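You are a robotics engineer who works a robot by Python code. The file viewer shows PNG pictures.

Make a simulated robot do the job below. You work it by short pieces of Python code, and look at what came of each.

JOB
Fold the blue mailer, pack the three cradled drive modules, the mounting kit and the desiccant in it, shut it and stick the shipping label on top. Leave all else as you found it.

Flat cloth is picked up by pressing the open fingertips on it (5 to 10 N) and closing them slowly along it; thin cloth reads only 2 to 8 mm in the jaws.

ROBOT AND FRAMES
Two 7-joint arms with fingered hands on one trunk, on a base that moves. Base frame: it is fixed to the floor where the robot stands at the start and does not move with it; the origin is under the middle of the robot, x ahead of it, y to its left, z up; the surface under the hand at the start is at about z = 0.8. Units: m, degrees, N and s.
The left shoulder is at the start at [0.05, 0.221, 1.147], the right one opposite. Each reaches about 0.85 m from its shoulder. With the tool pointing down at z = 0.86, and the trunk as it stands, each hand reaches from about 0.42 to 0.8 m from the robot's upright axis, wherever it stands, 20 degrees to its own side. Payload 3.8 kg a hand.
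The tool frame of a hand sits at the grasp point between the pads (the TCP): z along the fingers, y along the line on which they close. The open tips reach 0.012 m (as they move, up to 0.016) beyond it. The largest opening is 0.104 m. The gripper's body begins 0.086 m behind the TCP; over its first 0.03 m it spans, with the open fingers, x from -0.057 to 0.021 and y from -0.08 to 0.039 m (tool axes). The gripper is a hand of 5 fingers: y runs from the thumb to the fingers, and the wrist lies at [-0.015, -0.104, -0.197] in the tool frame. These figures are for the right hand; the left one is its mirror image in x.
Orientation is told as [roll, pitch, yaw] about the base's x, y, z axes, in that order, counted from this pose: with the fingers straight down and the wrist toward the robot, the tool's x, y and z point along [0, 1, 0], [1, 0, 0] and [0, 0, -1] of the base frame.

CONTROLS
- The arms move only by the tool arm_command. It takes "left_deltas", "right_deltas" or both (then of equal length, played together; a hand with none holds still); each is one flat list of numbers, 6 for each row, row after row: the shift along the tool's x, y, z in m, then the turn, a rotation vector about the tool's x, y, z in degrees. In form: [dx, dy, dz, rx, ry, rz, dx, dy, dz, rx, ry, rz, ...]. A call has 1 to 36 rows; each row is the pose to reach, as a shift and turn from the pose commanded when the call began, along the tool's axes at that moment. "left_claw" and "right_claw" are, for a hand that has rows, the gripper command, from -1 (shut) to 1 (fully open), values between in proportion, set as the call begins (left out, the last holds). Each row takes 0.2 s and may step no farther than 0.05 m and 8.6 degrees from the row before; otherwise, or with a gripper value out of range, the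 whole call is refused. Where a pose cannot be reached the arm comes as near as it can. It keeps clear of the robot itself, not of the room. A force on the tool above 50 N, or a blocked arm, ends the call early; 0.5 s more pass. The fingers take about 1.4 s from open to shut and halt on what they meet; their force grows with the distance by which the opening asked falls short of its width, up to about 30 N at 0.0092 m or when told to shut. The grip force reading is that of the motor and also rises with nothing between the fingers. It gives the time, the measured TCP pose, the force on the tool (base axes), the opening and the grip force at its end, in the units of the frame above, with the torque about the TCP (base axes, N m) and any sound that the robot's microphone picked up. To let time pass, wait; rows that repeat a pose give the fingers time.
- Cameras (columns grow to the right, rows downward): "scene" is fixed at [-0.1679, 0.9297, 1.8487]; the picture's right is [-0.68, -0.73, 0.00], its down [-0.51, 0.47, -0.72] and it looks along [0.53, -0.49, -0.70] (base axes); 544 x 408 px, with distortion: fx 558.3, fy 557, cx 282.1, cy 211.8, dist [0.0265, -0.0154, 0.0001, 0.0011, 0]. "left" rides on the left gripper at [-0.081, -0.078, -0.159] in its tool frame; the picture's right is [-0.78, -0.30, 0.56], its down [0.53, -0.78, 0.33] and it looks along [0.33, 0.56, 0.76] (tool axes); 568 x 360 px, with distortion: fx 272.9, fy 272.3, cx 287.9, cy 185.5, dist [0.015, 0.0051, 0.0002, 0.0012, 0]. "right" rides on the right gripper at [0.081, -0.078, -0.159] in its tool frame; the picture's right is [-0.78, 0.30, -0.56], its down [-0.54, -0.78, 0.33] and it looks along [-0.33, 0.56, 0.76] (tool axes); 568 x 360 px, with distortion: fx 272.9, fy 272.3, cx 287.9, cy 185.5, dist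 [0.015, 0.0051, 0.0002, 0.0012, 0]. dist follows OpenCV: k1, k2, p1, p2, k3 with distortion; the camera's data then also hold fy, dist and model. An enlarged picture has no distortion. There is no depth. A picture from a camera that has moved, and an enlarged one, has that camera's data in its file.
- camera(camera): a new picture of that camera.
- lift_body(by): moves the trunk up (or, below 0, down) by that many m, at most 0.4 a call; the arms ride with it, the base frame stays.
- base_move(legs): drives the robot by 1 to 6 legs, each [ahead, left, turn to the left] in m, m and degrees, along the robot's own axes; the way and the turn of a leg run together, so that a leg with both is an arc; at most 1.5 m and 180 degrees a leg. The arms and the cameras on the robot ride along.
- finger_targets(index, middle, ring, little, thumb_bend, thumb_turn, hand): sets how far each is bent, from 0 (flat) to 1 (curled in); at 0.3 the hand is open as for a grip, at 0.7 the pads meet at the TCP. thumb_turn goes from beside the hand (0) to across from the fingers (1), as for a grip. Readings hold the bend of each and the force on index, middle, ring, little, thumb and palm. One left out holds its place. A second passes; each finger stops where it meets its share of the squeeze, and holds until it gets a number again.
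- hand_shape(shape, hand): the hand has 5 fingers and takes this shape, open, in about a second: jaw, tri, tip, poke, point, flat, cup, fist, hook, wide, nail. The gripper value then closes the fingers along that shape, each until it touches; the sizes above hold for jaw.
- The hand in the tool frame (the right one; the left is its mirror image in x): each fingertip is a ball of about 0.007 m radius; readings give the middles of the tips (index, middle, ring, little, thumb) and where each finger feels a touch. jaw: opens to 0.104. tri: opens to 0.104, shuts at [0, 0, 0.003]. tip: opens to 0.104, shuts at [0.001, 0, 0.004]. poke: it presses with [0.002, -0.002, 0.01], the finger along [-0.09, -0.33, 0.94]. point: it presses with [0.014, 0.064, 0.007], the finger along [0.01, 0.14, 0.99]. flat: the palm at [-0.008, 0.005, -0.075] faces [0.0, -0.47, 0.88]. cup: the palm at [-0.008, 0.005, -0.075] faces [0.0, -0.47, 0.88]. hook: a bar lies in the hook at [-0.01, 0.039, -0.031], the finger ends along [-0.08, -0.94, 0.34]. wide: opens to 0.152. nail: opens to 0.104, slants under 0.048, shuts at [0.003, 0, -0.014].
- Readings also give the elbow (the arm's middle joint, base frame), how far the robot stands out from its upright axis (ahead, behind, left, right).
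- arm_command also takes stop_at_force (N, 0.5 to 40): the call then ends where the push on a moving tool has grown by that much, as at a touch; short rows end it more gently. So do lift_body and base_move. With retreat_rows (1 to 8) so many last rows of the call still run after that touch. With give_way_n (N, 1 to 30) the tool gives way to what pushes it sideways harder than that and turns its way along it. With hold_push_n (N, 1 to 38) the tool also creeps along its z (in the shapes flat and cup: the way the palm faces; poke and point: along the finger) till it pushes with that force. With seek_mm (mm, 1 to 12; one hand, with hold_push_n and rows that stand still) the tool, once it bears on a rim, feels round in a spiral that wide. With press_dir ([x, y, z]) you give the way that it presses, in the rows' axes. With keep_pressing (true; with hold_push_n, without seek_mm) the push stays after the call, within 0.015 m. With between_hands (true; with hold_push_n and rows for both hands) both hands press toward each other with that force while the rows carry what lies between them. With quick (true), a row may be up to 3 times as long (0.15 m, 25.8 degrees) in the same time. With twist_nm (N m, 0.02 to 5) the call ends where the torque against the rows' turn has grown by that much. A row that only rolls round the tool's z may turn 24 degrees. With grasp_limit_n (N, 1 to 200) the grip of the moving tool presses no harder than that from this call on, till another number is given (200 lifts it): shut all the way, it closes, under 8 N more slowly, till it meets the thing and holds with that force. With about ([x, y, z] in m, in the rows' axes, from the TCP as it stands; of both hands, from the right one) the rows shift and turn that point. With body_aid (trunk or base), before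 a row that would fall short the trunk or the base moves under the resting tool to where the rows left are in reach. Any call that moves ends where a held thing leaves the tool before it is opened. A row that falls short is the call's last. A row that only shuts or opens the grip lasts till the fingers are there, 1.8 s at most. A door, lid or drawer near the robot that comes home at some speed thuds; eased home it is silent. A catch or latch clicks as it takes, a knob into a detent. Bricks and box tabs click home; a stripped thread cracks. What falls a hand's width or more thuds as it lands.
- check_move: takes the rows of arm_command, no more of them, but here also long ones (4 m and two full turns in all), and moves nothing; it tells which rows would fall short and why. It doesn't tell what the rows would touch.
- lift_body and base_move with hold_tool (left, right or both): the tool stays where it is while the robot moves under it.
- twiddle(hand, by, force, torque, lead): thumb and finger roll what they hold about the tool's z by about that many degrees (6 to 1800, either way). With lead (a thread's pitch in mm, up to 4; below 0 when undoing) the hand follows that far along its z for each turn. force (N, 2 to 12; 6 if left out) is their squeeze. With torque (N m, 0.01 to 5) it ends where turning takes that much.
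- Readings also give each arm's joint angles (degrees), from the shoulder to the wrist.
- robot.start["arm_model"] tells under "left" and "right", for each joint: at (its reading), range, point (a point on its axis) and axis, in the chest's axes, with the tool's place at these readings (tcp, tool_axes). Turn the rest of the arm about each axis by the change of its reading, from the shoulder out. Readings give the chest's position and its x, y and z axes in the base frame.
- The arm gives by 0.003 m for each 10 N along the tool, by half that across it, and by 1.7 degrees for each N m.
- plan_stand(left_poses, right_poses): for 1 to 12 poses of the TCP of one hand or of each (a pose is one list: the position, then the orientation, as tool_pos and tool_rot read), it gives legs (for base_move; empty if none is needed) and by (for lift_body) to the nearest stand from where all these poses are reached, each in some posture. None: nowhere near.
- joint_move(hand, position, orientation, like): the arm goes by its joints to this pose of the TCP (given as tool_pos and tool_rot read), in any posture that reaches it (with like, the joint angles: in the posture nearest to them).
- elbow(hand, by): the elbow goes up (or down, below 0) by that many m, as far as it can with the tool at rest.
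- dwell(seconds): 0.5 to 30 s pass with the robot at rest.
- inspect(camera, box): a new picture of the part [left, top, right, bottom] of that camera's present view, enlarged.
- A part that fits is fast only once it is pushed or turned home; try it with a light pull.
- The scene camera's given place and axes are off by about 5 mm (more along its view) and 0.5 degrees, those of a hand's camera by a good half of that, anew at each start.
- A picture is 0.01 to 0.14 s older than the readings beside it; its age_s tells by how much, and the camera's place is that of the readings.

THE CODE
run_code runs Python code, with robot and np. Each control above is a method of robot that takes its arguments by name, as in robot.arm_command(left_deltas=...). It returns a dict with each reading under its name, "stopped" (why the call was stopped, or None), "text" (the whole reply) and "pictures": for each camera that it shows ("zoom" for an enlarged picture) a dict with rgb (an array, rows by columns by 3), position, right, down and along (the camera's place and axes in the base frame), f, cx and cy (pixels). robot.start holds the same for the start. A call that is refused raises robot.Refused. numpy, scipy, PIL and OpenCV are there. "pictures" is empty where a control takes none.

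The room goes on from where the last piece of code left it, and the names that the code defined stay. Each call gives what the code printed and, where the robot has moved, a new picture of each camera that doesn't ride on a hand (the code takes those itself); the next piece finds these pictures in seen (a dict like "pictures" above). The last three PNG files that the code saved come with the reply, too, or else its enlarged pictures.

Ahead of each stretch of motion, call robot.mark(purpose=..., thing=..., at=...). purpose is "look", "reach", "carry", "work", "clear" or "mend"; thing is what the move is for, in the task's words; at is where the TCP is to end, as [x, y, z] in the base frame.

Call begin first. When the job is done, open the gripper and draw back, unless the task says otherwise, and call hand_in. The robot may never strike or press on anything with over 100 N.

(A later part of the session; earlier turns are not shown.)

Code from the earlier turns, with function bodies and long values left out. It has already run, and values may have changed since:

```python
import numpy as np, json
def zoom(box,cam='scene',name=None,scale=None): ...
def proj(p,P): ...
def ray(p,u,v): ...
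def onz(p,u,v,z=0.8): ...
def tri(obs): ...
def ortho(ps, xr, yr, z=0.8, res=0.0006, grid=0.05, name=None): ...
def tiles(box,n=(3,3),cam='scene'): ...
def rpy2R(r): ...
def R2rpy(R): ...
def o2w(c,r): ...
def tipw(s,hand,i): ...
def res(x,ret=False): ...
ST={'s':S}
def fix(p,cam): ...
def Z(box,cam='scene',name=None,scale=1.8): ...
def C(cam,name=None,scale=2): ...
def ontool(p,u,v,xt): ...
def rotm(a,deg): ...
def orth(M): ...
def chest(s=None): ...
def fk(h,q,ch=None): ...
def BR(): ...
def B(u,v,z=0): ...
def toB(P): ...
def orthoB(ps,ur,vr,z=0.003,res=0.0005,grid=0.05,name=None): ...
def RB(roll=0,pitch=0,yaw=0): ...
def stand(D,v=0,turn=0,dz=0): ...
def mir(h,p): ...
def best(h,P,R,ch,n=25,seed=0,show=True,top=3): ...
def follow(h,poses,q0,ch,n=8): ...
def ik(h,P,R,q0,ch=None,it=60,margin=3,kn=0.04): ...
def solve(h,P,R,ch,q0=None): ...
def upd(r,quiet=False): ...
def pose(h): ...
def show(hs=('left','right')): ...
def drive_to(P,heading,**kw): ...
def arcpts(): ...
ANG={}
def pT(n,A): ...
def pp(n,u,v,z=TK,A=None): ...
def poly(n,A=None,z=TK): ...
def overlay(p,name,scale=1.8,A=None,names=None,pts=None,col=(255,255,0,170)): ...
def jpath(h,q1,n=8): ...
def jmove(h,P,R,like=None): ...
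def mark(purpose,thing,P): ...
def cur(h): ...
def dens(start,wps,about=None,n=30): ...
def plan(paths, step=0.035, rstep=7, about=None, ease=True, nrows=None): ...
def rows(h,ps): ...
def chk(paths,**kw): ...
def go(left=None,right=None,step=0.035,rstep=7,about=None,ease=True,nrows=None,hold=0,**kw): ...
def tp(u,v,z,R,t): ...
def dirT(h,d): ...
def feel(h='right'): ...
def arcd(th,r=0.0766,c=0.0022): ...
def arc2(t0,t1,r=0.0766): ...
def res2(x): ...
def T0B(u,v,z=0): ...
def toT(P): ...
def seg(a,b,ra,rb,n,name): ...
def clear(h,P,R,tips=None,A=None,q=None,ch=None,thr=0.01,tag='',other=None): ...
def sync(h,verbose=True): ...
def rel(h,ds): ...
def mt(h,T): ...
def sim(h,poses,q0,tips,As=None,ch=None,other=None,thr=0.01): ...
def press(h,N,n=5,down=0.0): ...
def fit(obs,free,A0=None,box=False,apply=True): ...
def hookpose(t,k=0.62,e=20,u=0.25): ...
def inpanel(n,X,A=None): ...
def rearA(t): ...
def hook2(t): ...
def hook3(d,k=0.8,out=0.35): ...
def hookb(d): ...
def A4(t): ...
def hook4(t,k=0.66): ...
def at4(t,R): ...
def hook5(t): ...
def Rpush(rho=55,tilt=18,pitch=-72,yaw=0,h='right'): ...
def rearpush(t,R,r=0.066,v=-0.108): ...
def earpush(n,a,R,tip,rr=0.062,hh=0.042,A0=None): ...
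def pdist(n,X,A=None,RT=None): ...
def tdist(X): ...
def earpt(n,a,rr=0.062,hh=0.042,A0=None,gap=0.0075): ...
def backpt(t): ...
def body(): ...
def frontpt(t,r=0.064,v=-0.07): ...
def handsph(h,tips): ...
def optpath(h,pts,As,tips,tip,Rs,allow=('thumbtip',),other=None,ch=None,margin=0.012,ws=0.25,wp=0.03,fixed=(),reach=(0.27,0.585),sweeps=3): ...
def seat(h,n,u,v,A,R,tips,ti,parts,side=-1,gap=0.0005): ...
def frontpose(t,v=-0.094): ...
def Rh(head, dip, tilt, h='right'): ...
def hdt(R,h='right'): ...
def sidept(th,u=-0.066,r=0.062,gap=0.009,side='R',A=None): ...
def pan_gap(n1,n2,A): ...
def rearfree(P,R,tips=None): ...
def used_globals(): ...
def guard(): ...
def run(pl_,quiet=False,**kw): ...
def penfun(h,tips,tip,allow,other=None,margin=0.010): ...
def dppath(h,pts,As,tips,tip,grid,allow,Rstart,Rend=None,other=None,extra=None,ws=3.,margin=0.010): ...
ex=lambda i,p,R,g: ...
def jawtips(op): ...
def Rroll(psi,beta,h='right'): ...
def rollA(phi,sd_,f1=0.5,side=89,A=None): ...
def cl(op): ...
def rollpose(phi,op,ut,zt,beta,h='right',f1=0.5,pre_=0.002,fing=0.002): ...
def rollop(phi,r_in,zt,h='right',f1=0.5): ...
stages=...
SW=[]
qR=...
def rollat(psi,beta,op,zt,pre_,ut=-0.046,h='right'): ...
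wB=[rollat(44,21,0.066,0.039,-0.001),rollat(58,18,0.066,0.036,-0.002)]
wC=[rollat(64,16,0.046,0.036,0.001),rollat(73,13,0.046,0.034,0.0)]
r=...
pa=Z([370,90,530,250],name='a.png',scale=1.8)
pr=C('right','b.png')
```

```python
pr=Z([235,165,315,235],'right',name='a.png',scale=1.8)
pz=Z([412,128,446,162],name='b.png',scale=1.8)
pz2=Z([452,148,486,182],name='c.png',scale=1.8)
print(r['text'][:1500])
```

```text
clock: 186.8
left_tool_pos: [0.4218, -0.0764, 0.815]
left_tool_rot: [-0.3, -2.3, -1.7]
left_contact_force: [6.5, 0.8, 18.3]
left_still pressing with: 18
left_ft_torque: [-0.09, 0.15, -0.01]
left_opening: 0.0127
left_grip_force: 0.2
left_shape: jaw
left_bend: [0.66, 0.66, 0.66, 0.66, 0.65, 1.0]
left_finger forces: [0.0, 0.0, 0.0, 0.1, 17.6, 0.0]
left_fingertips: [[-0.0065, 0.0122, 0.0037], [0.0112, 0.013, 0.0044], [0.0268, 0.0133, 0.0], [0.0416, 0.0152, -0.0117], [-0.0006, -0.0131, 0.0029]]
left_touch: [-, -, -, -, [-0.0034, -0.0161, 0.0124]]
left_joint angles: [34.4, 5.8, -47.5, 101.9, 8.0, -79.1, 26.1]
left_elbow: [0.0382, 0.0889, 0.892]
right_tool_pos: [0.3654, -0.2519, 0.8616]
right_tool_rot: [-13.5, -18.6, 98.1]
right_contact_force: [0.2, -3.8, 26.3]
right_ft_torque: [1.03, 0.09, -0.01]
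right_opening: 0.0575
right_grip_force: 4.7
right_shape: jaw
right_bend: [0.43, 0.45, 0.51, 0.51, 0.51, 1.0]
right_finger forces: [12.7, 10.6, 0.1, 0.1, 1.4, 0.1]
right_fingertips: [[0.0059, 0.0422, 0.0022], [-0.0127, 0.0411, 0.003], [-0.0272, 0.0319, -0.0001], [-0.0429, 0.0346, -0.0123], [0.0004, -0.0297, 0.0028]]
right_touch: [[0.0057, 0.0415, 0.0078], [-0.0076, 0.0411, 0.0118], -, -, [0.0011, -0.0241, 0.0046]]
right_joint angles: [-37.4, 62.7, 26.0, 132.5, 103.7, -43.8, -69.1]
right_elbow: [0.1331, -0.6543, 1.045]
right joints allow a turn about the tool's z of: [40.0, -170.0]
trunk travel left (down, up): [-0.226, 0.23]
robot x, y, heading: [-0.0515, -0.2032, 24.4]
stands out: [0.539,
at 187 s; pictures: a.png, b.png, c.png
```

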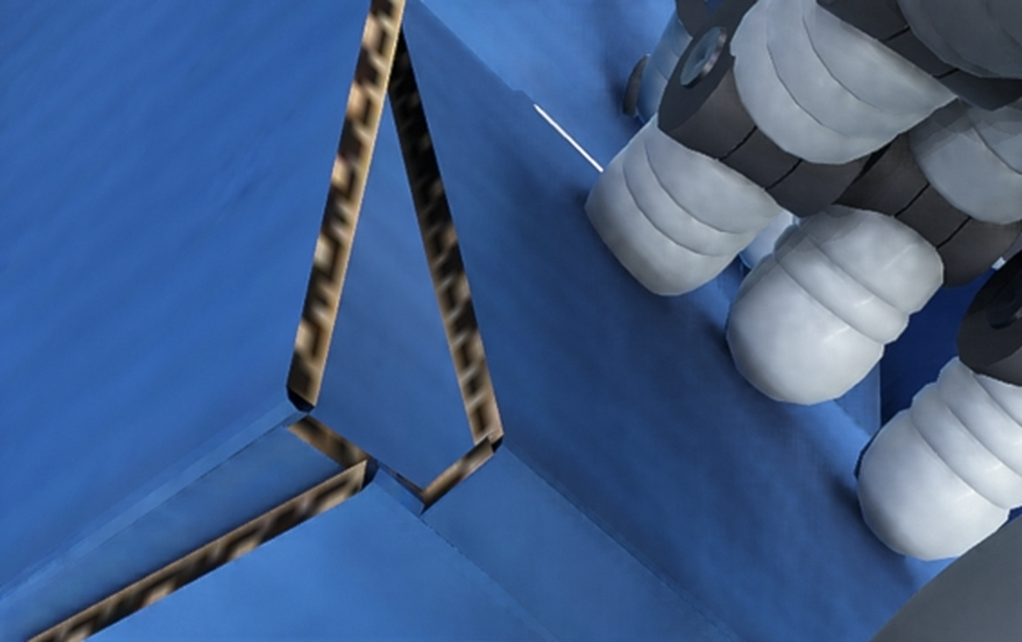

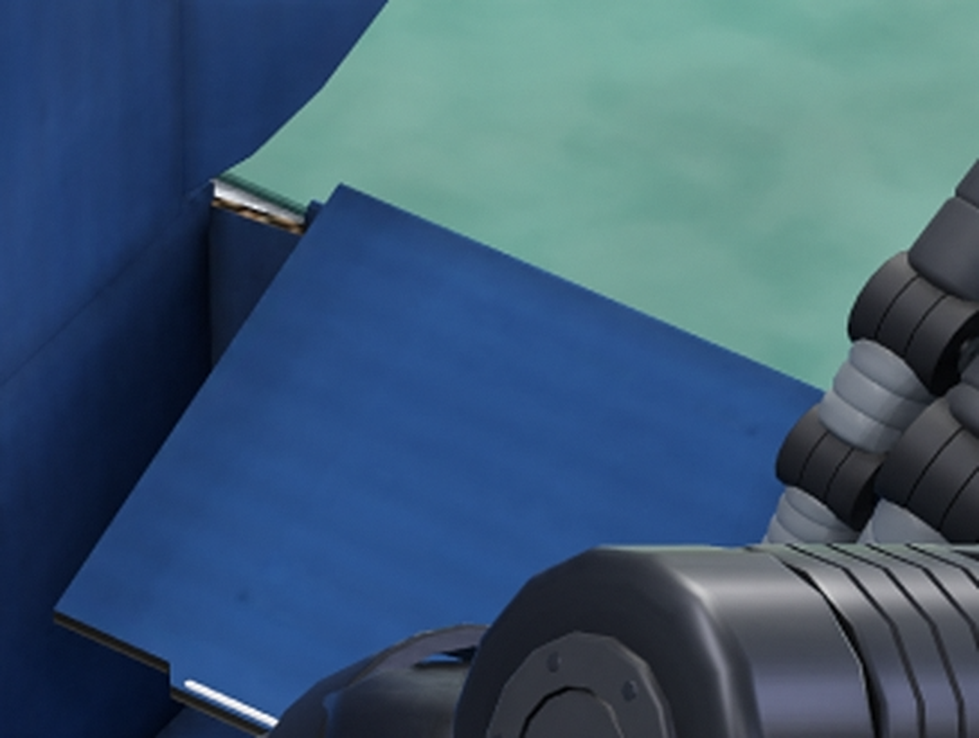

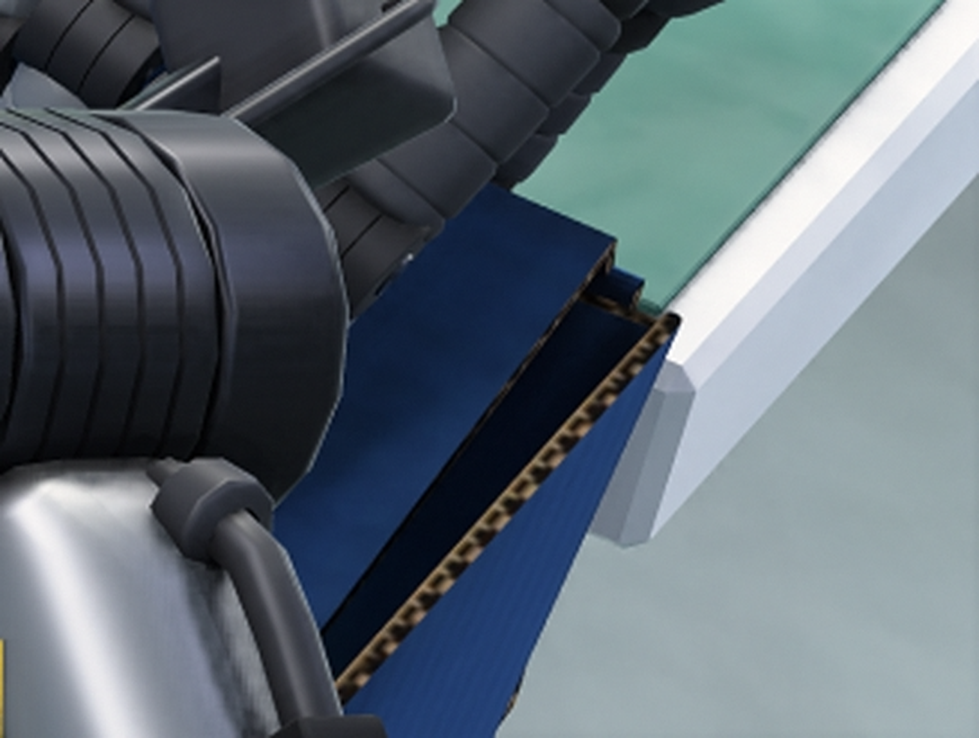

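```python
ANG.update(sideR=91,spR=10,inR=100,rear=79)
pa=Z([330,90,530,290])
A=fit([(pz,1.8,[('inR',77.2,-286.7,55,610,0),('inR',80.5,-212.3,341,183,0),('sideR',84.5,-205.2,312,200,0)]),
       (pz2,1.8,[('inR',-80.5,-212.3,615,240,0),('sideR',-84.5,-205.2,642,279,0),('front',-160.5,-124.7,680,316,0)]),
       (pr,1.8,[('sideR',-84.5,-205.2,373,478,0),('spR',-80.5,-205.2,424,510,0),('spR',-80.5,-212.3,499,449,0),('front',-160.5,-124.7,288,395,0)])],['spR','inR','front','sideR'],box=False,apply=False)
overlay(pr,'a.png',1.8,A,names=['front','sideR','spR','inR','efR'])
overlay(pz,'b.png',1.8,A,names=['rear','sideR','spR','inR','erR','lid'])
pz3=Z([330,50,500,250]); overlay(pz3,'c.png',1.8,A)
```

```text
{'spR': np.float64(17.6), 'inR': np.float64(95.2), 'front': np.float64(84.8), 'sideR': np.float64(90.6)} box  res mm [-0.9  0.1 -2.6 -1.5 -1.6 -0.8 -2.2 -2.1 -2.  -1.3 -1.6 -0.3 -1.4  0.7 -1.4  0.7 -0.7  0.2 -1.9 -0.3]
at 187 s; pictures: a.png, b.png, c.png
```

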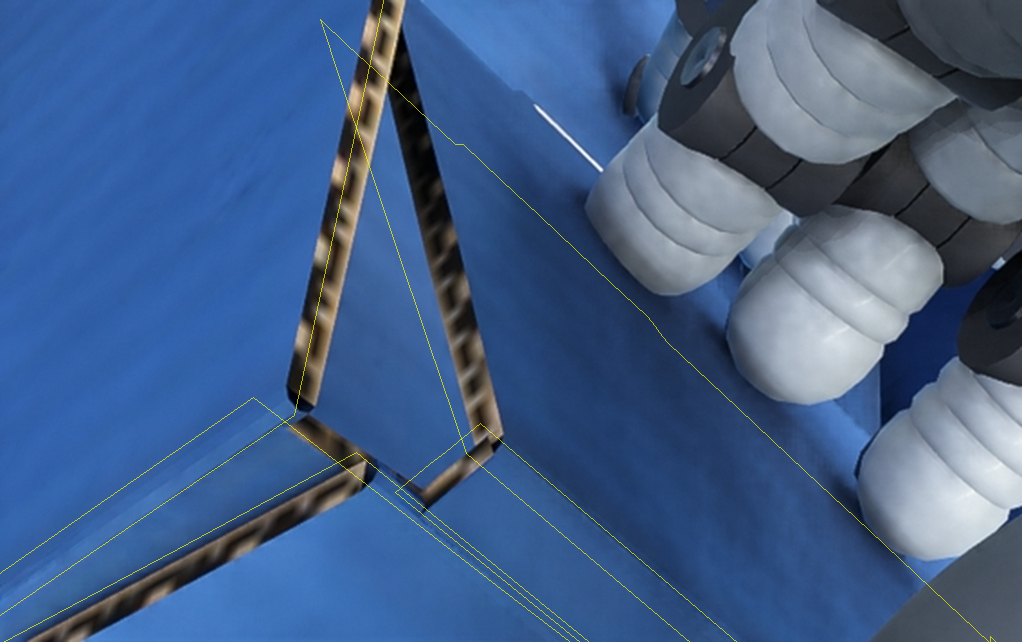

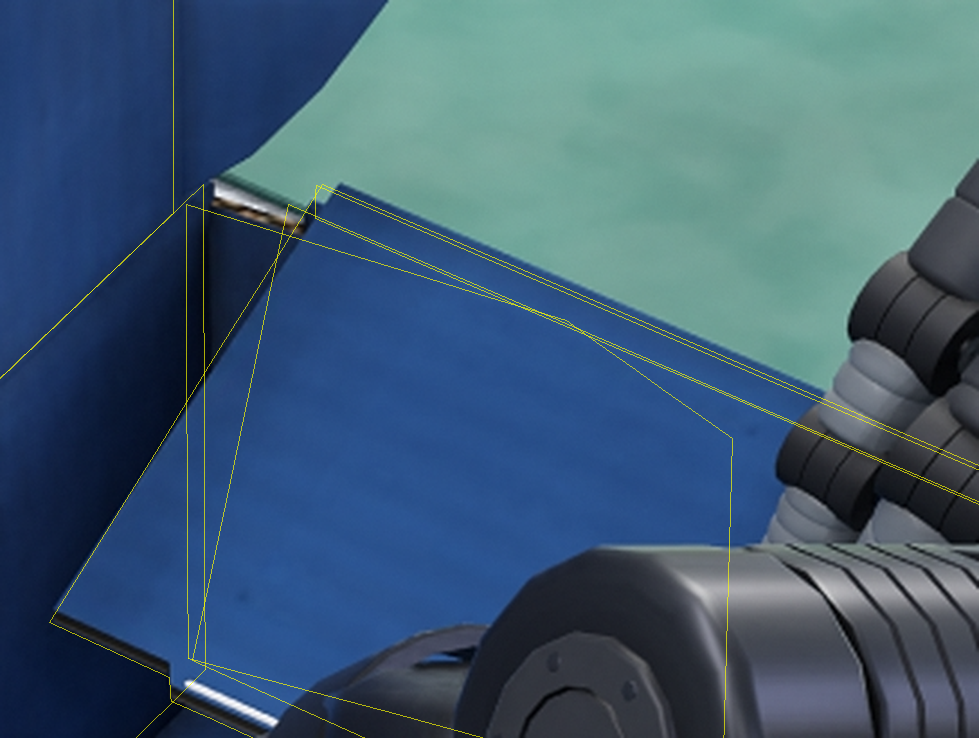

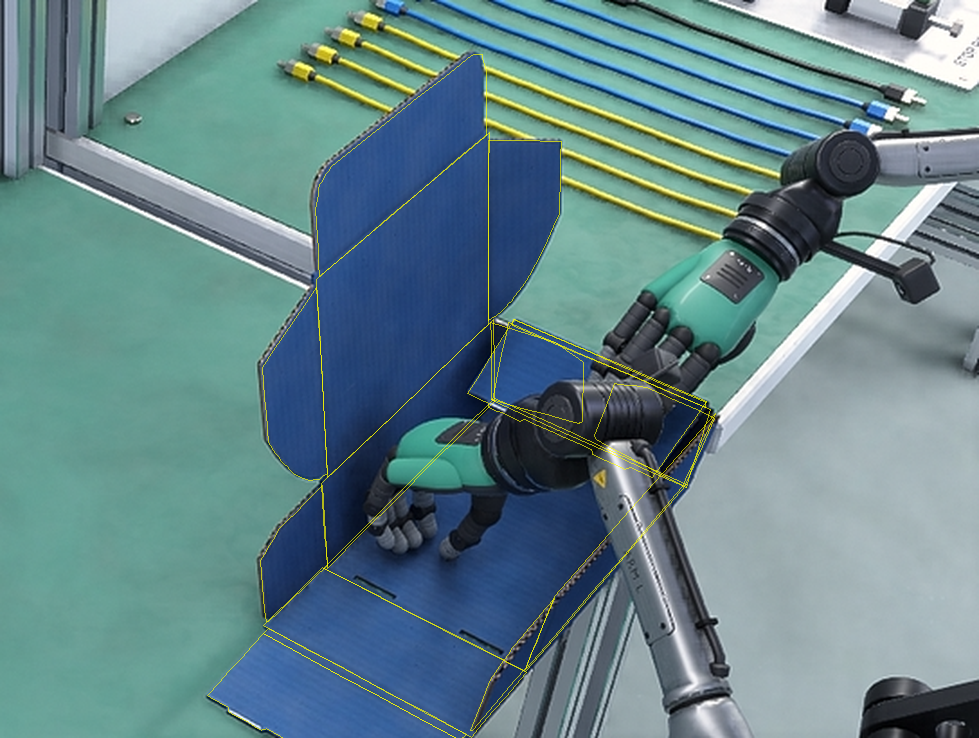

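```python
ANG.update(sideR=90.5,spR=15,inR=98,rear=79,front=84.8)
wback=rollat(63,15,0.046,0.061,0.0)
qL=np.array(ST['s']['left_joint angles']); PL,RL=pose('left')
opL=0.06; TL=jawtips(opL); mid=TL[1]
def dustpt(rear,r_=0.022,ul=0.262,gap=0.0075,A=None):
    A={**(A or ANG),'rear':rear}; return pp('dustL',ul,0.1167+r_,-gap,A),A
Rk=Rh(88,12,90,'left'); print(np.round(R2rpy(BR().T@Rk)))
def tpl(p,R,t=mid): return (p-R@mir('left',t),R)
pA,A79=dustpt(79,gap=0.02); pB,A90=dustpt(90.5)
wl=[(PL+BR()@[-0.012,0.005,0.035],RL),(PL+BR()@[-0.02,0.05,0.085],RB(-18,-4,-12)),tpl(B(0.06,0.195,0.15),RB(-45,-4,-10)),tpl(B(0.12,0.225,0.175),RB(-68,0,-3)),tpl(pA+BR()@[0.004,0.055,0],Rk),tpl(pA,Rk),tpl(pB,Rk)]
oth=('right',*wback,mt('right',jawtips(0.046)))
sim('left',wl,qL,TL,[A79]*6+[A90],other=oth,thr=0.015)
chk(dict(left=wl))
```

```text
[-78.   0.   2.]
    0 q[ 37   7 -48 107  10 -85  27] e0.000/0 w[-0.09  0.1   0.24] left rear:middle 15
    1 q[ 34  15 -32 114  36 -81  22] e0.000/0 w[-0.09  0.21  0.28] left 
    2 q[ 36  20 -11 102  69 -82  15] e0.000/0 w[-0.06  0.37  0.28] left 
    3 q[ 43  15  -6  81  81 -78  18] e0.000/0 w[-0.01  0.42  0.25] left 
    4 q[ 40  10  -7  80  83 -68  20] e0.000/0 w[-0.01  0.39  0.21] left dustL:indextip 14
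    5 q[ 37   9 -13  86  80 -62  25] e0.000/0 w[-0.01  0.34  0.21] left dustL:index 6
    6 q[ 29  14 -13  99  81 -61  31] e0.000/0 w[-0.06  0.34  0.22] left lid:indextip 14; dustL:littletip -1
CHECK 17 every row is in reach
left fingertips at the last pose, as now bent (base frame): [[0.444, 0.007, 0.986], [0.444, 0.011, 0.97], [0.443, 0.018, 0.955], [0.442, 0.033, 0.943], [0.419, 0.005, 0.981]]
at 187 s; pictures: scene
```

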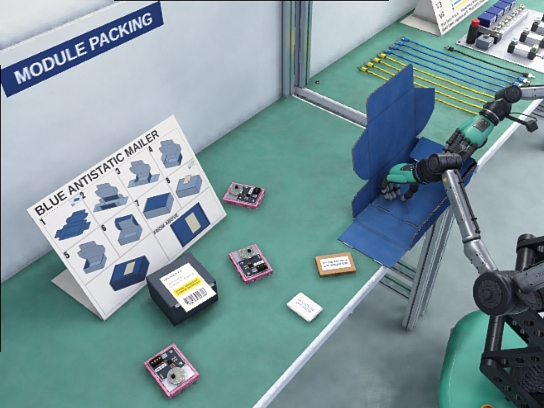

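```python
Rk=Rh(90,12,80,'left'); idx=TL[0]
pA,A79=dustpt(79,ul=0.275,gap=0.018); pB,A90=dustpt(92,ul=0.275)
wl[4:]=[tpl(pA+BR()@[0.004,0.055,0],Rk,idx),tpl(pA,Rk,idx),tpl(dustpt(85,ul=0.275)[0],Rk,idx),tpl(pB,Rk,idx)]
sim('left',wl[3:],[36,20,-11,102,69,-82,15],TL,[A79]*3+[{**ANG,'rear':85},A90],other=oth,thr=0.015)
sync('right',False); sync('left',False)
mark('mend','rear wall of the mailer (draw it upright)',wl[-1][0])
r=go(right=[wback],left=wl[:1],step=0.016,quiet=True); print(r['stopped']); feel('right')
sync('left',False)
r=go(left=wl[1:6],step=0.035,rstep=8,quiet=True,left_claw=cl(opL)); print(r['stopped']); feel('left'); feel('right')
pa=Z([310,50,500,270],name='a.png',scale=1.8); overlay(pa,'a.png',1.8,{**ANG,'inR':80})
```

```text
0 q[ 43  15  -6  81  81 -78  18] e0.000/0 w[-0.01  0.42  0.25] left 
    1 q[ 42   8  -4  72  90 -71   3] e0.000/0 w[0.01 0.4  0.18] left 
    2 q[ 38   6 -10  79  88 -64   7] e0.000/0 w[0.   0.35 0.18] left dustL:index 9
    3 q[ 33  10 -11  88  89 -63  11] e0.000/0 w[-0.03  0.35  0.19] left dustL:indextip 1
    4 q[ 29  13 -12  94  90 -61  13] e0.000/0 w[-0.05  0.35  0.19] left dustL:indextip 0
None
right tcpB [-0.0461 -0.1106  0.085 ] rpyB [-14.1 -25.3  89.8] F [-0.9  0.1  0.9] open 0.0444 ff [1.1, 0.0, 0.0, 0.1, 1.1, 0.0] q [-38.  56.  31. 133. 111. -47. -75.]
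    idx [-0.0512 -0.0792  0.0937] mid [-0.0343 -0.0825  0.0976] thumb [-0.0461 -0.1316  0.0706]
    touch [[0.009, 0.0337, 0.0117], None, None, None, [0.0013, -0.0193, 0.0044]] tips [0.0064, 0.0321, 0.0041] [0.001, -0.0252, 0.0039] T [ 0.03 -0.    0.  ]
stopped in row 7 (right hand): the held thing left the tool; the commanded pose is now the measured one
left tcpB [0.0175 0.1691 0.139 ] rpyB [-35.   -4.1 -10.8] F [ 0.  -0.6 -0.3] open 0.0604 ff [0.1, 0.0, 0.1, 0.0, 0.0, 0.1] q [ 36.  24. -20. 108.  62. -78.  20.]
    idx [0.0529 0.1547 0.1417] mid [0.055  0.1684 0.1317] thumb [-0.0201  0.1743  0.1335]
    touch None tips [-0.0062, 0.0376, 0.0043] [0.0, -0.0382, 0.0034] T [0.01 0.04 0.  ]
right tcpB [-0.0463 -0.1117  0.0838] rpyB [-14.1 -25.3  89.8] F [0.2 0.1 0.6] open 0.0467 ff [0.9, 0.0, 0.1, 0.1, 0.0, 0.0] q [-38.  56.  31. 133. 111. -47. -75.]
    idx [-0.0505 -0.0817  0.0926] mid [-0.0348 -0.0839  0.0948] thumb [-0.0457 -0.1385  0.0676]
    touch [[0.0088, 0.033, 0.0116], None, None, None, None] tips [0.0053, 0.0308, 0.0037] [0.0001, -0.0312, 0.0032] T [0.02 0.06 0.02]
at 190 s; pictures: scene, a.png
```

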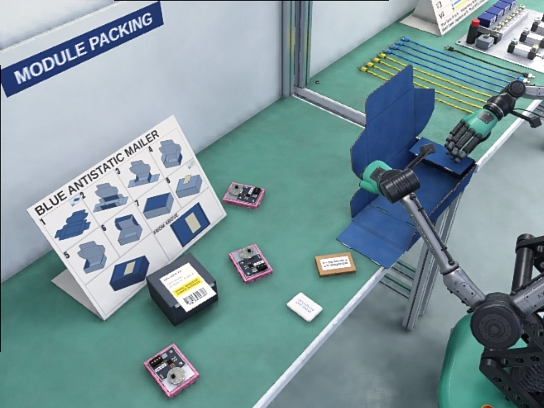

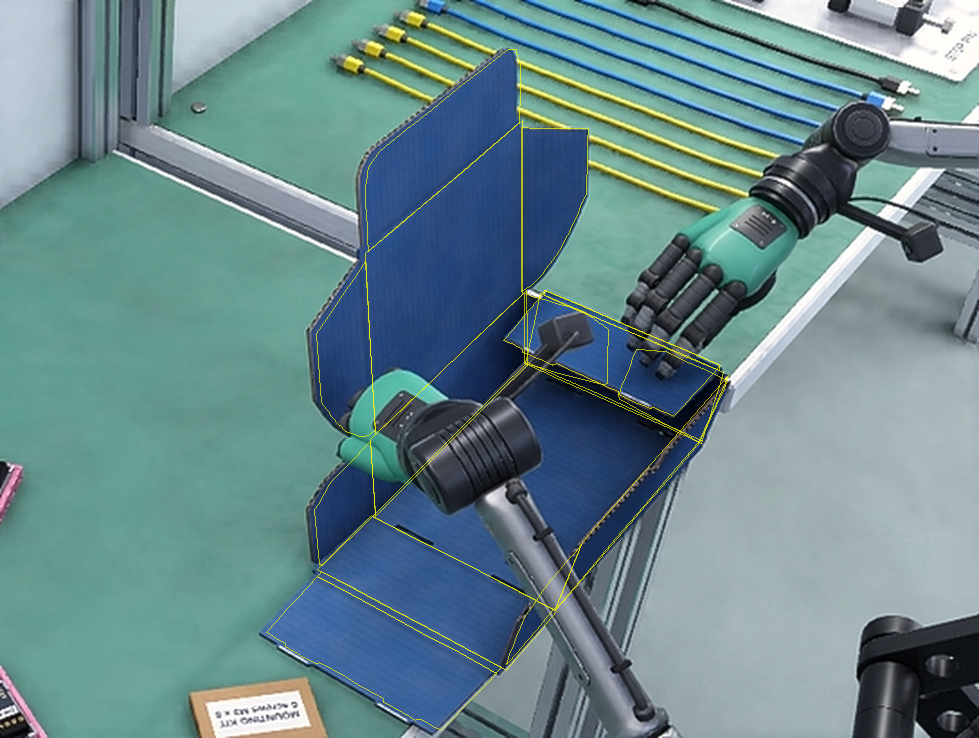

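```python
sync('left',False)
r=go(left=wl[2:6],step=0.035,rstep=8,quiet=True); print(r['stopped']); feel('left')
if not r['stopped']:
    sync('left',False); r=go(left=wl[6:],step=0.012,quiet=True); print(r['stopped']); feel('left'); feel('right')
pa=Z([310,50,500,270],name='b.png',scale=1.8); overlay(pa,'a.png',1.8,{**ANG,'inR':80,'rear':90})
```

```text
None
left tcpB [0.1056 0.1477 0.176 ] rpyB [-77.6  -9.7  -2.2] F [-0.1 -0.4  0.7] open 0.0605 ff [0.1, 0.1, 0.0, 0.0, 0.1, 0.0] q [ 40.  12. -16.  79.  94. -60.   7.]
    idx [0.1416 0.1408 0.1874] mid [0.1433 0.1442 0.1707] thumb [0.068  0.1458 0.1688]
    touch None tips [-0.0062, 0.0376, 0.0043] [0.0, -0.0382, 0.0034] T [ 0.02 -0.01 -0.01]
None
left tcpB [0.0495 0.1463 0.1827] rpyB [-78.1 -10.1  -2.1] F [ 0.8 -0.1 -0.1] open 0.0609 ff [0.6, 0.0, 0.1, 0.0, 0.0, 0.0] q [ 30.  18. -15.  95.  94. -58.  13.]
    idx [0.0867 0.1406 0.1945] mid [0.0873 0.1428 0.1777] thumb [0.012  0.1444 0.1753]
    touch [[-0.0069, 0.0312, 0.0046], None, None, None, None] tips [-0.0059, 0.0388, 0.0033] [0.0, -0.0382, 0.0034] T [-0.01 -0.01  0.02]
right tcpB [-0.0471 -0.1099  0.0841] rpyB [-14.1 -25.3  89.8] F [-0.6 -0.3  1.2] open 0.0471 ff [1.1, 0.1, 0.0, 0.1, 0.1, 0.1] q [-38.  56.  31. 133. 111. -48. -75.]
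    idx [-0.0513 -0.08    0.0921] mid [-0.0356 -0.0822  0.0951] thumb [-0.0465 -0.1368  0.0679]
    touch [[0.0091, 0.0316, 0.0123], None, None, None, None] tips [0.0055, 0.0305, 0.0044] [0.0001, -0.0312, 0.0032] T [ 0.04 -0.02  0.01]
at 195 s; pictures: scene, b.png, a.png
```

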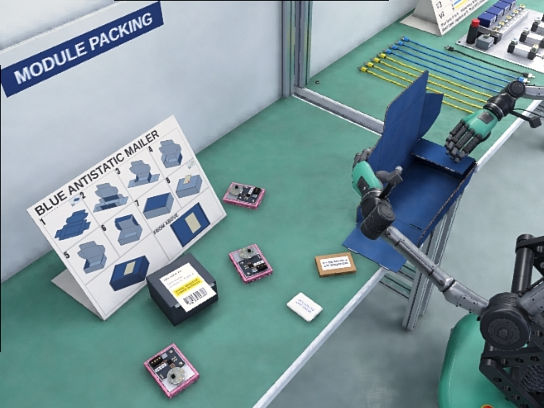

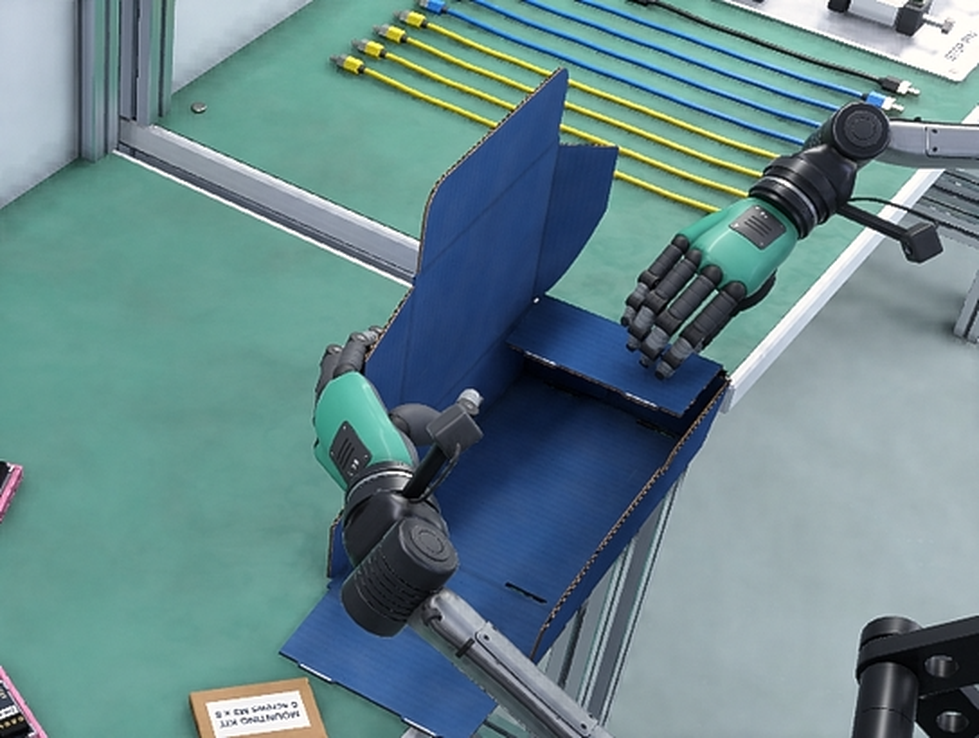

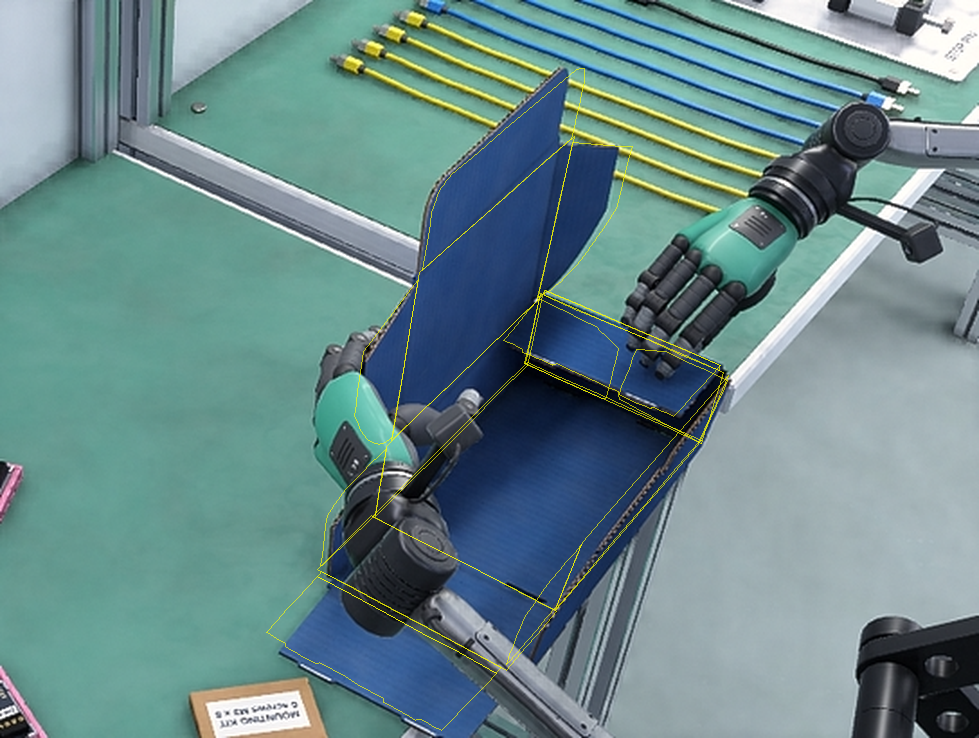

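```python
ANG.update(rear=87,inR=80,spR=10)
A=fit([(pa,1.8,[('inL',77.2,286.7,279,653),('inR',77.2,-286.7,507,342,0),('inR',-77.2,-286.7,680,417,0),('front',-160.5,-124.7,729,377,0),('dustR',292.5,-185,617,147),('dustR',317,-116.7,558,144),('lid',323,116.7,416,279,0),
   ('base',-61,121,545,602),('base',-27,121,506,584),('front',-160.5,124.7,594,554,0)])],['inR','front','rear','sideR','dustR'],box=True)
overlay(pa,'a.png',1.8); feel('right'); feel('left')
pr=C('right','b.png'); overlay(pr,'b.png',2,names=['front','sideR','inR','lid','dustR'])
pl_c=C('left','c.png'); overlay(pl_c,'c.png',2)
```

```text
{'inR': np.float64(90.8), 'front': np.float64(86.8), 'rear': np.float64(88.2), 'sideR': np.float64(86.3), 'dustR': np.float64(21.3)} box (array([-0.0062,  0.0068]), np.float64(10.2)) res mm [ 0.7 -1.1 -0.6  1.3  0.6 -1.2 -0.6  0.9  0.1 -0.1  1.   1.6 -2.   1.   0.   0.3 -0.4 -0.2  1.2 -1.9]
right tcpB [-0.0457 -0.1145  0.0841] rpyB [-14.1 -25.3  87.3] F [-0.7 -0.3  1.2] open 0.0471 ff [1.1, 0.1, 0.0, 0.1, 0.1, 0.1] q [-38.  56.  31. 133. 111. -48. -75.]
    idx [-0.0485 -0.0844  0.0921] mid [-0.033  -0.0874  0.0951] thumb [-0.0462 -0.1414  0.0679]
    touch [[0.0091, 0.0316, 0.0123], None, None, None, None] tips [0.0055, 0.0305, 0.0044] [0.0001, -0.0312, 0.0032] T [ 0.04 -0.02  0.01]
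left tcpB [0.0622 0.1373 0.1827] rpyB [-78.1 -10.1  -4.6] F [ 0.8 -0.1 -0.1] open 0.0609 ff [0.6, 0.0, 0.1, 0.0, 0.0, 0.0] q [ 30.  18. -15.  95.  94. -58.  13.]
    idx [0.099  0.1298 0.1945] mid [0.0997 0.1321 0.1777] thumb [0.0245 0.1369 0.1753]
    touch [[-0.0069, 0.0312, 0.0046], None, None, None, None] tips [-0.0059, 0.0388, 0.0033] [0.0, -0.0382, 0.0034] T [-0.01 -0.01  0.02]
at 195 s; pictures: a.png, b.png, c.png
```

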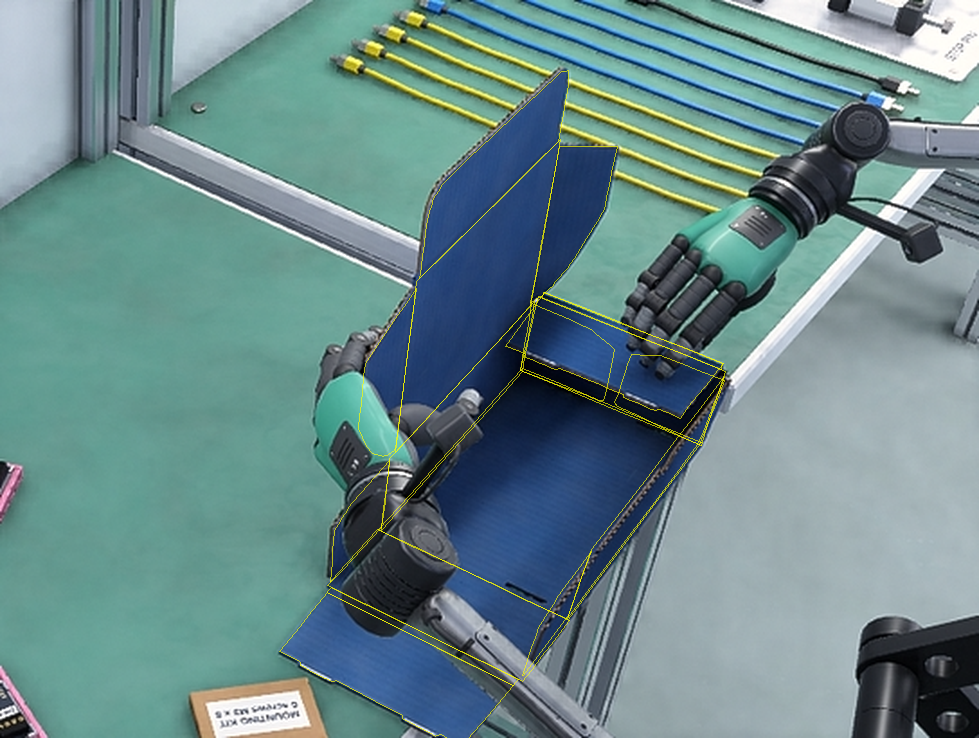

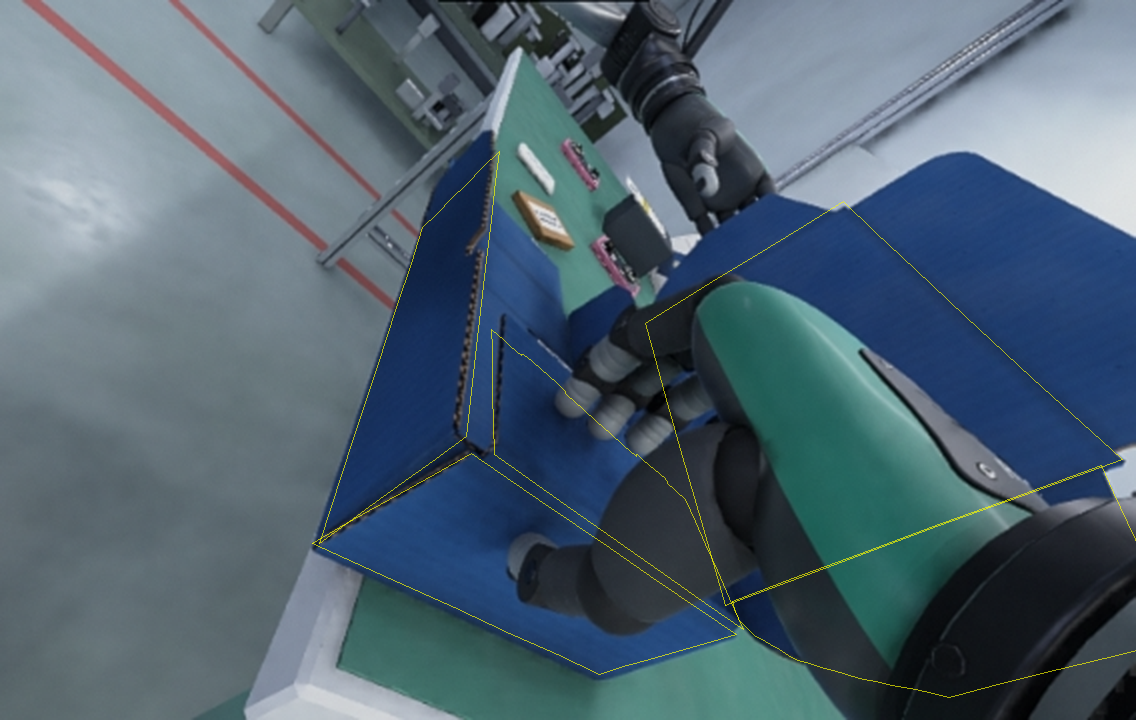

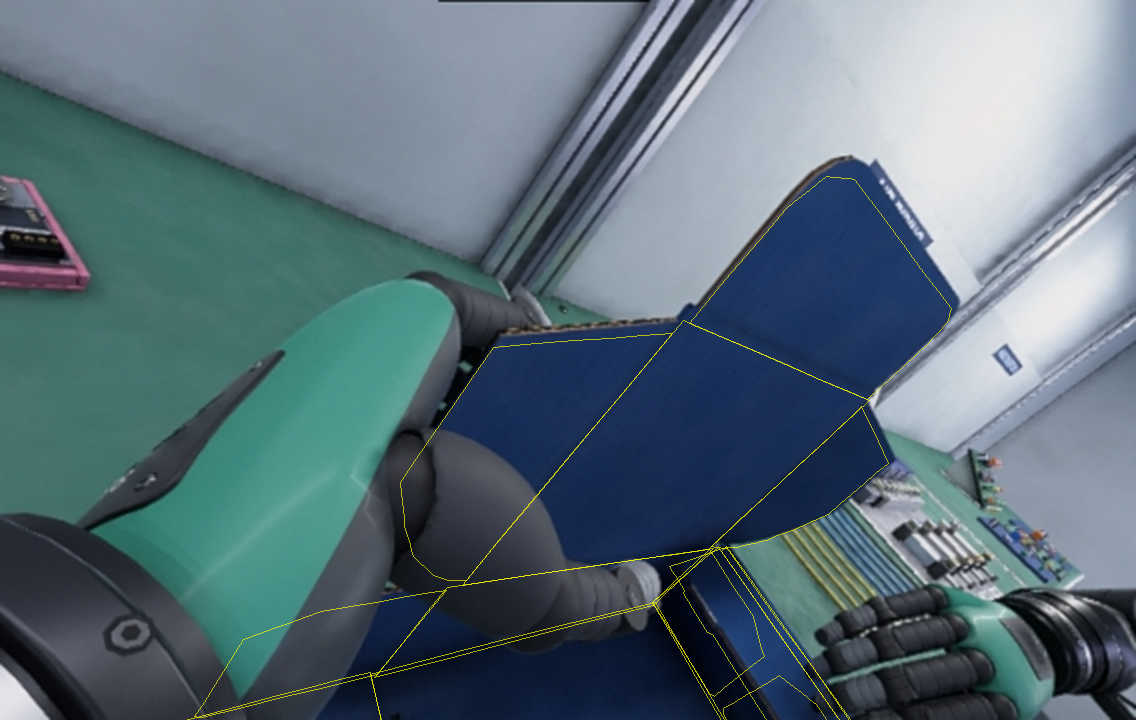

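```python
sync('right',False)
wC=[rollat(66,14,0.046,0.052,0.0,-0.044),rollat(73,13,0.046,0.034,0.0,-0.042)]
mark('work','right inner wall of the mailer',wC[-1][0])
r=go(right=wC,step=0.008,rstep=7,ease=False,quiet=True,stop_at_force=7); print(r['stopped']); feel('right'); feel('left')
pa=Z([370,90,530,250],name='a.png',scale=1.8)
overlay(pa,'a.png',1.8,rollA(130,'R',0.3),names=['front','efR','erR','sideR','inR','dustR','efL','sideL','rear'])
pr=Z([200,140,360,280],'right',name='b.png',scale=1.8)
```

```text
None
right tcpB [-0.0429 -0.1104  0.0501] rpyB [-13.2 -17.2  89.9] F [ 0.1 -0.5  1.6] open 0.0455 ff [1.7, 0.0, 0.1, 0.0, 0.2, 0.1] q [-35.  65.  23. 131. 104. -44. -70.]
    idx [-0.0483 -0.0793  0.0535] mid [-0.0314 -0.0813  0.0569] thumb [-0.0424 -0.1395  0.0374]
    touch [[0.0075, 0.0261, 0.0066], None, None, None, None] tips [0.0067, 0.0307, 0.0045] [0.0003, -0.0316, 0.0035] T [ 0.02 -0.    0.02]
left tcpB [0.0622 0.1373 0.1825] rpyB [-78.1 -10.1  -4.6] F [ 0.5 -0.9  0.1] open 0.0609 ff [0.3, 0.0, 0.1, 0.0, 0.2, 0.0] q [ 30.  17. -15.  95.  94. -58.  13.]
    idx [0.0966 0.1294 0.1941] mid [0.0997 0.1321 0.1775] thumb [0.0245 0.1369 0.1751]
    touch None tips [-0.0062, 0.0365, 0.0039] [0.0, -0.0382, 0.0034] T [-0.01  0.02  0.02]
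at 197 s; pictures: scene, a.png, b.png
```

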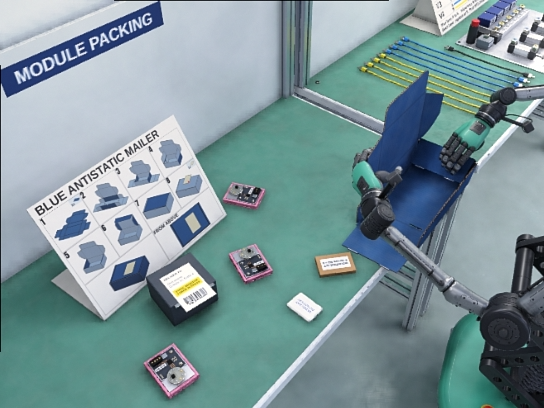

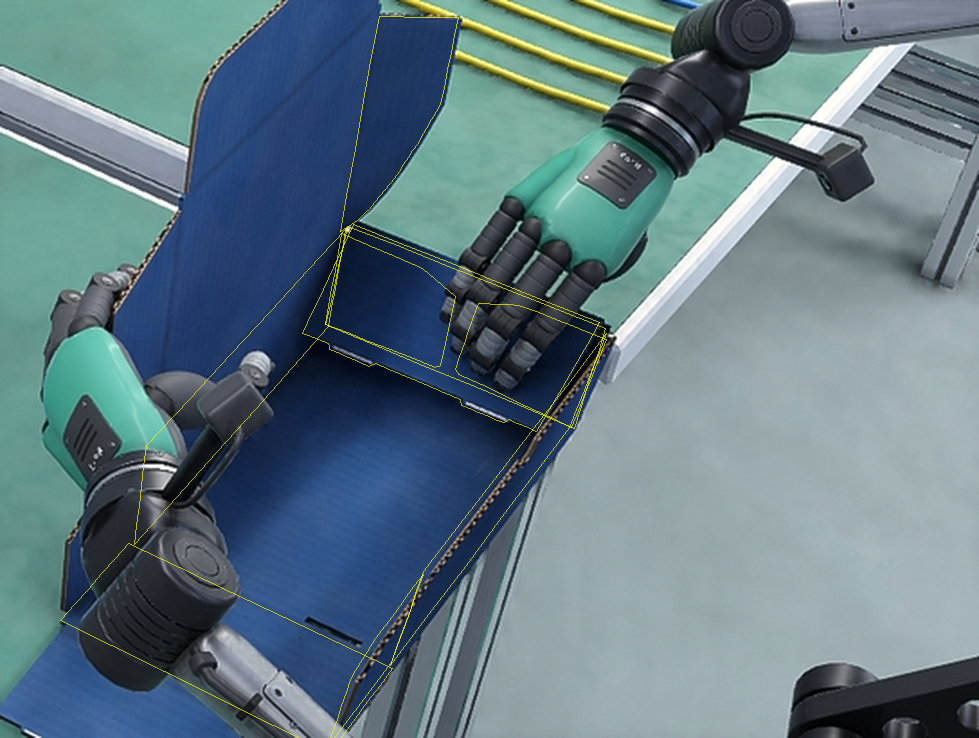

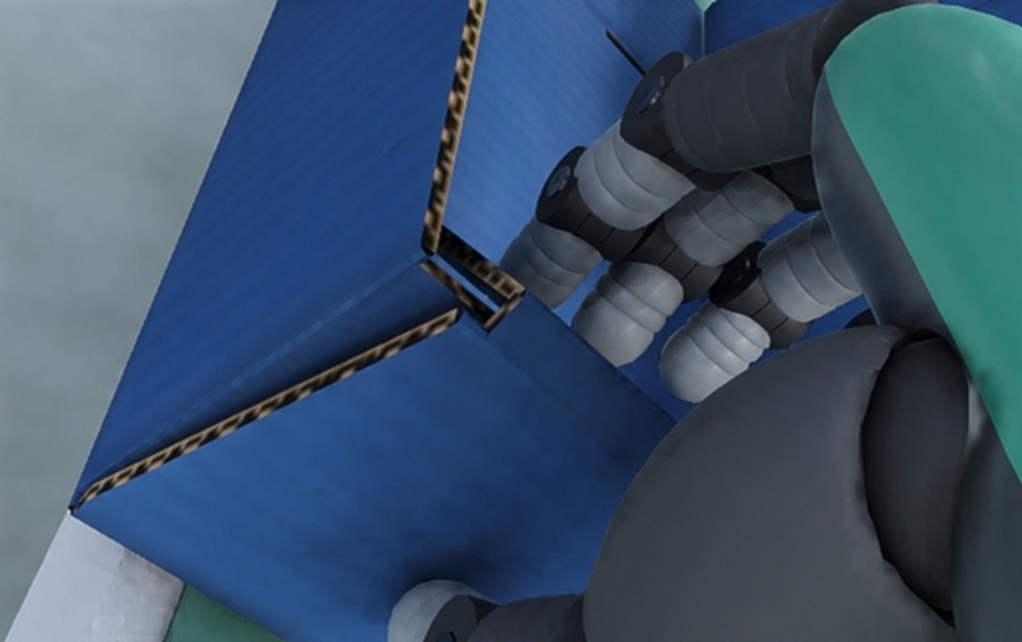

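```python
sync('right',False)
wD=[rollat(79,11,0.024,0.033,0.0,-0.042),rollat(84,10,0.009,0.033,0.0,-0.042)]
mark('work','right inner wall of the mailer (tabs into the slots)',wD[-1][0])
r=go(right=wD,step=0.006,rstep=4,ease=False,hold=3,quiet=True,right_claw=-1,grasp_limit_n=7); print(r['stopped']); feel('right'); feel('left')
print([l for l in r['text'].split('\n') if 'sound' in l or 'click' in l], r['right_grip_force'])
pa=Z([400,120,500,210],name='a.png',scale=1.8)
pr=Z([200,140,360,280],'right',name='b.png',scale=1.8)
pl_c=Z([300,240,460,360],'left',name='c.png',scale=1.8)
```

```text
None
right tcpB [-0.0424 -0.1246  0.0391] rpyB [-10.   -5.8  89.8] F [ 0.2 -0.3 -0.3] open 0.0228 ff [1.6, 1.2, 0.0, 0.0, 3.3, 0.0] q [-34.  75.  22. 131.  96. -45. -58.]
    idx [-0.0468 -0.1054  0.0363] mid [-0.0315 -0.1054  0.0394] thumb [-0.0423 -0.1401  0.0354]
    touch [[0.0063, 0.0134, 0.0048], [-0.0109, 0.0132, 0.0061], None, None, [0.0003, -0.0096, 0.003]] tips [0.0052, 0.0188, 0.0039] [0.0002, -0.0158, 0.0021] T [0.01 0.02 0.05]
left tcpB [0.0622 0.1371 0.1825] rpyB [-78.1 -10.1  -4.6] F [ 0.9  0.1 -0.1] open 0.0608 ff [0.2, 0.1, 0.1, 0.0, 0.0, 0.0] q [ 30.  17. -15.  95.  94. -58.  12.]
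    idx [0.0967 0.1293 0.1941] mid [0.0998 0.132  0.1775] thumb [0.0246 0.1368 0.1751]
    touch None tips [-0.0062, 0.0365, 0.0039] [0.0, -0.0382, 0.0034] T [-0.01  0.   -0.04]
[] 6.9
at 200 s; pictures: scene, a.png, b.png, c.png
```

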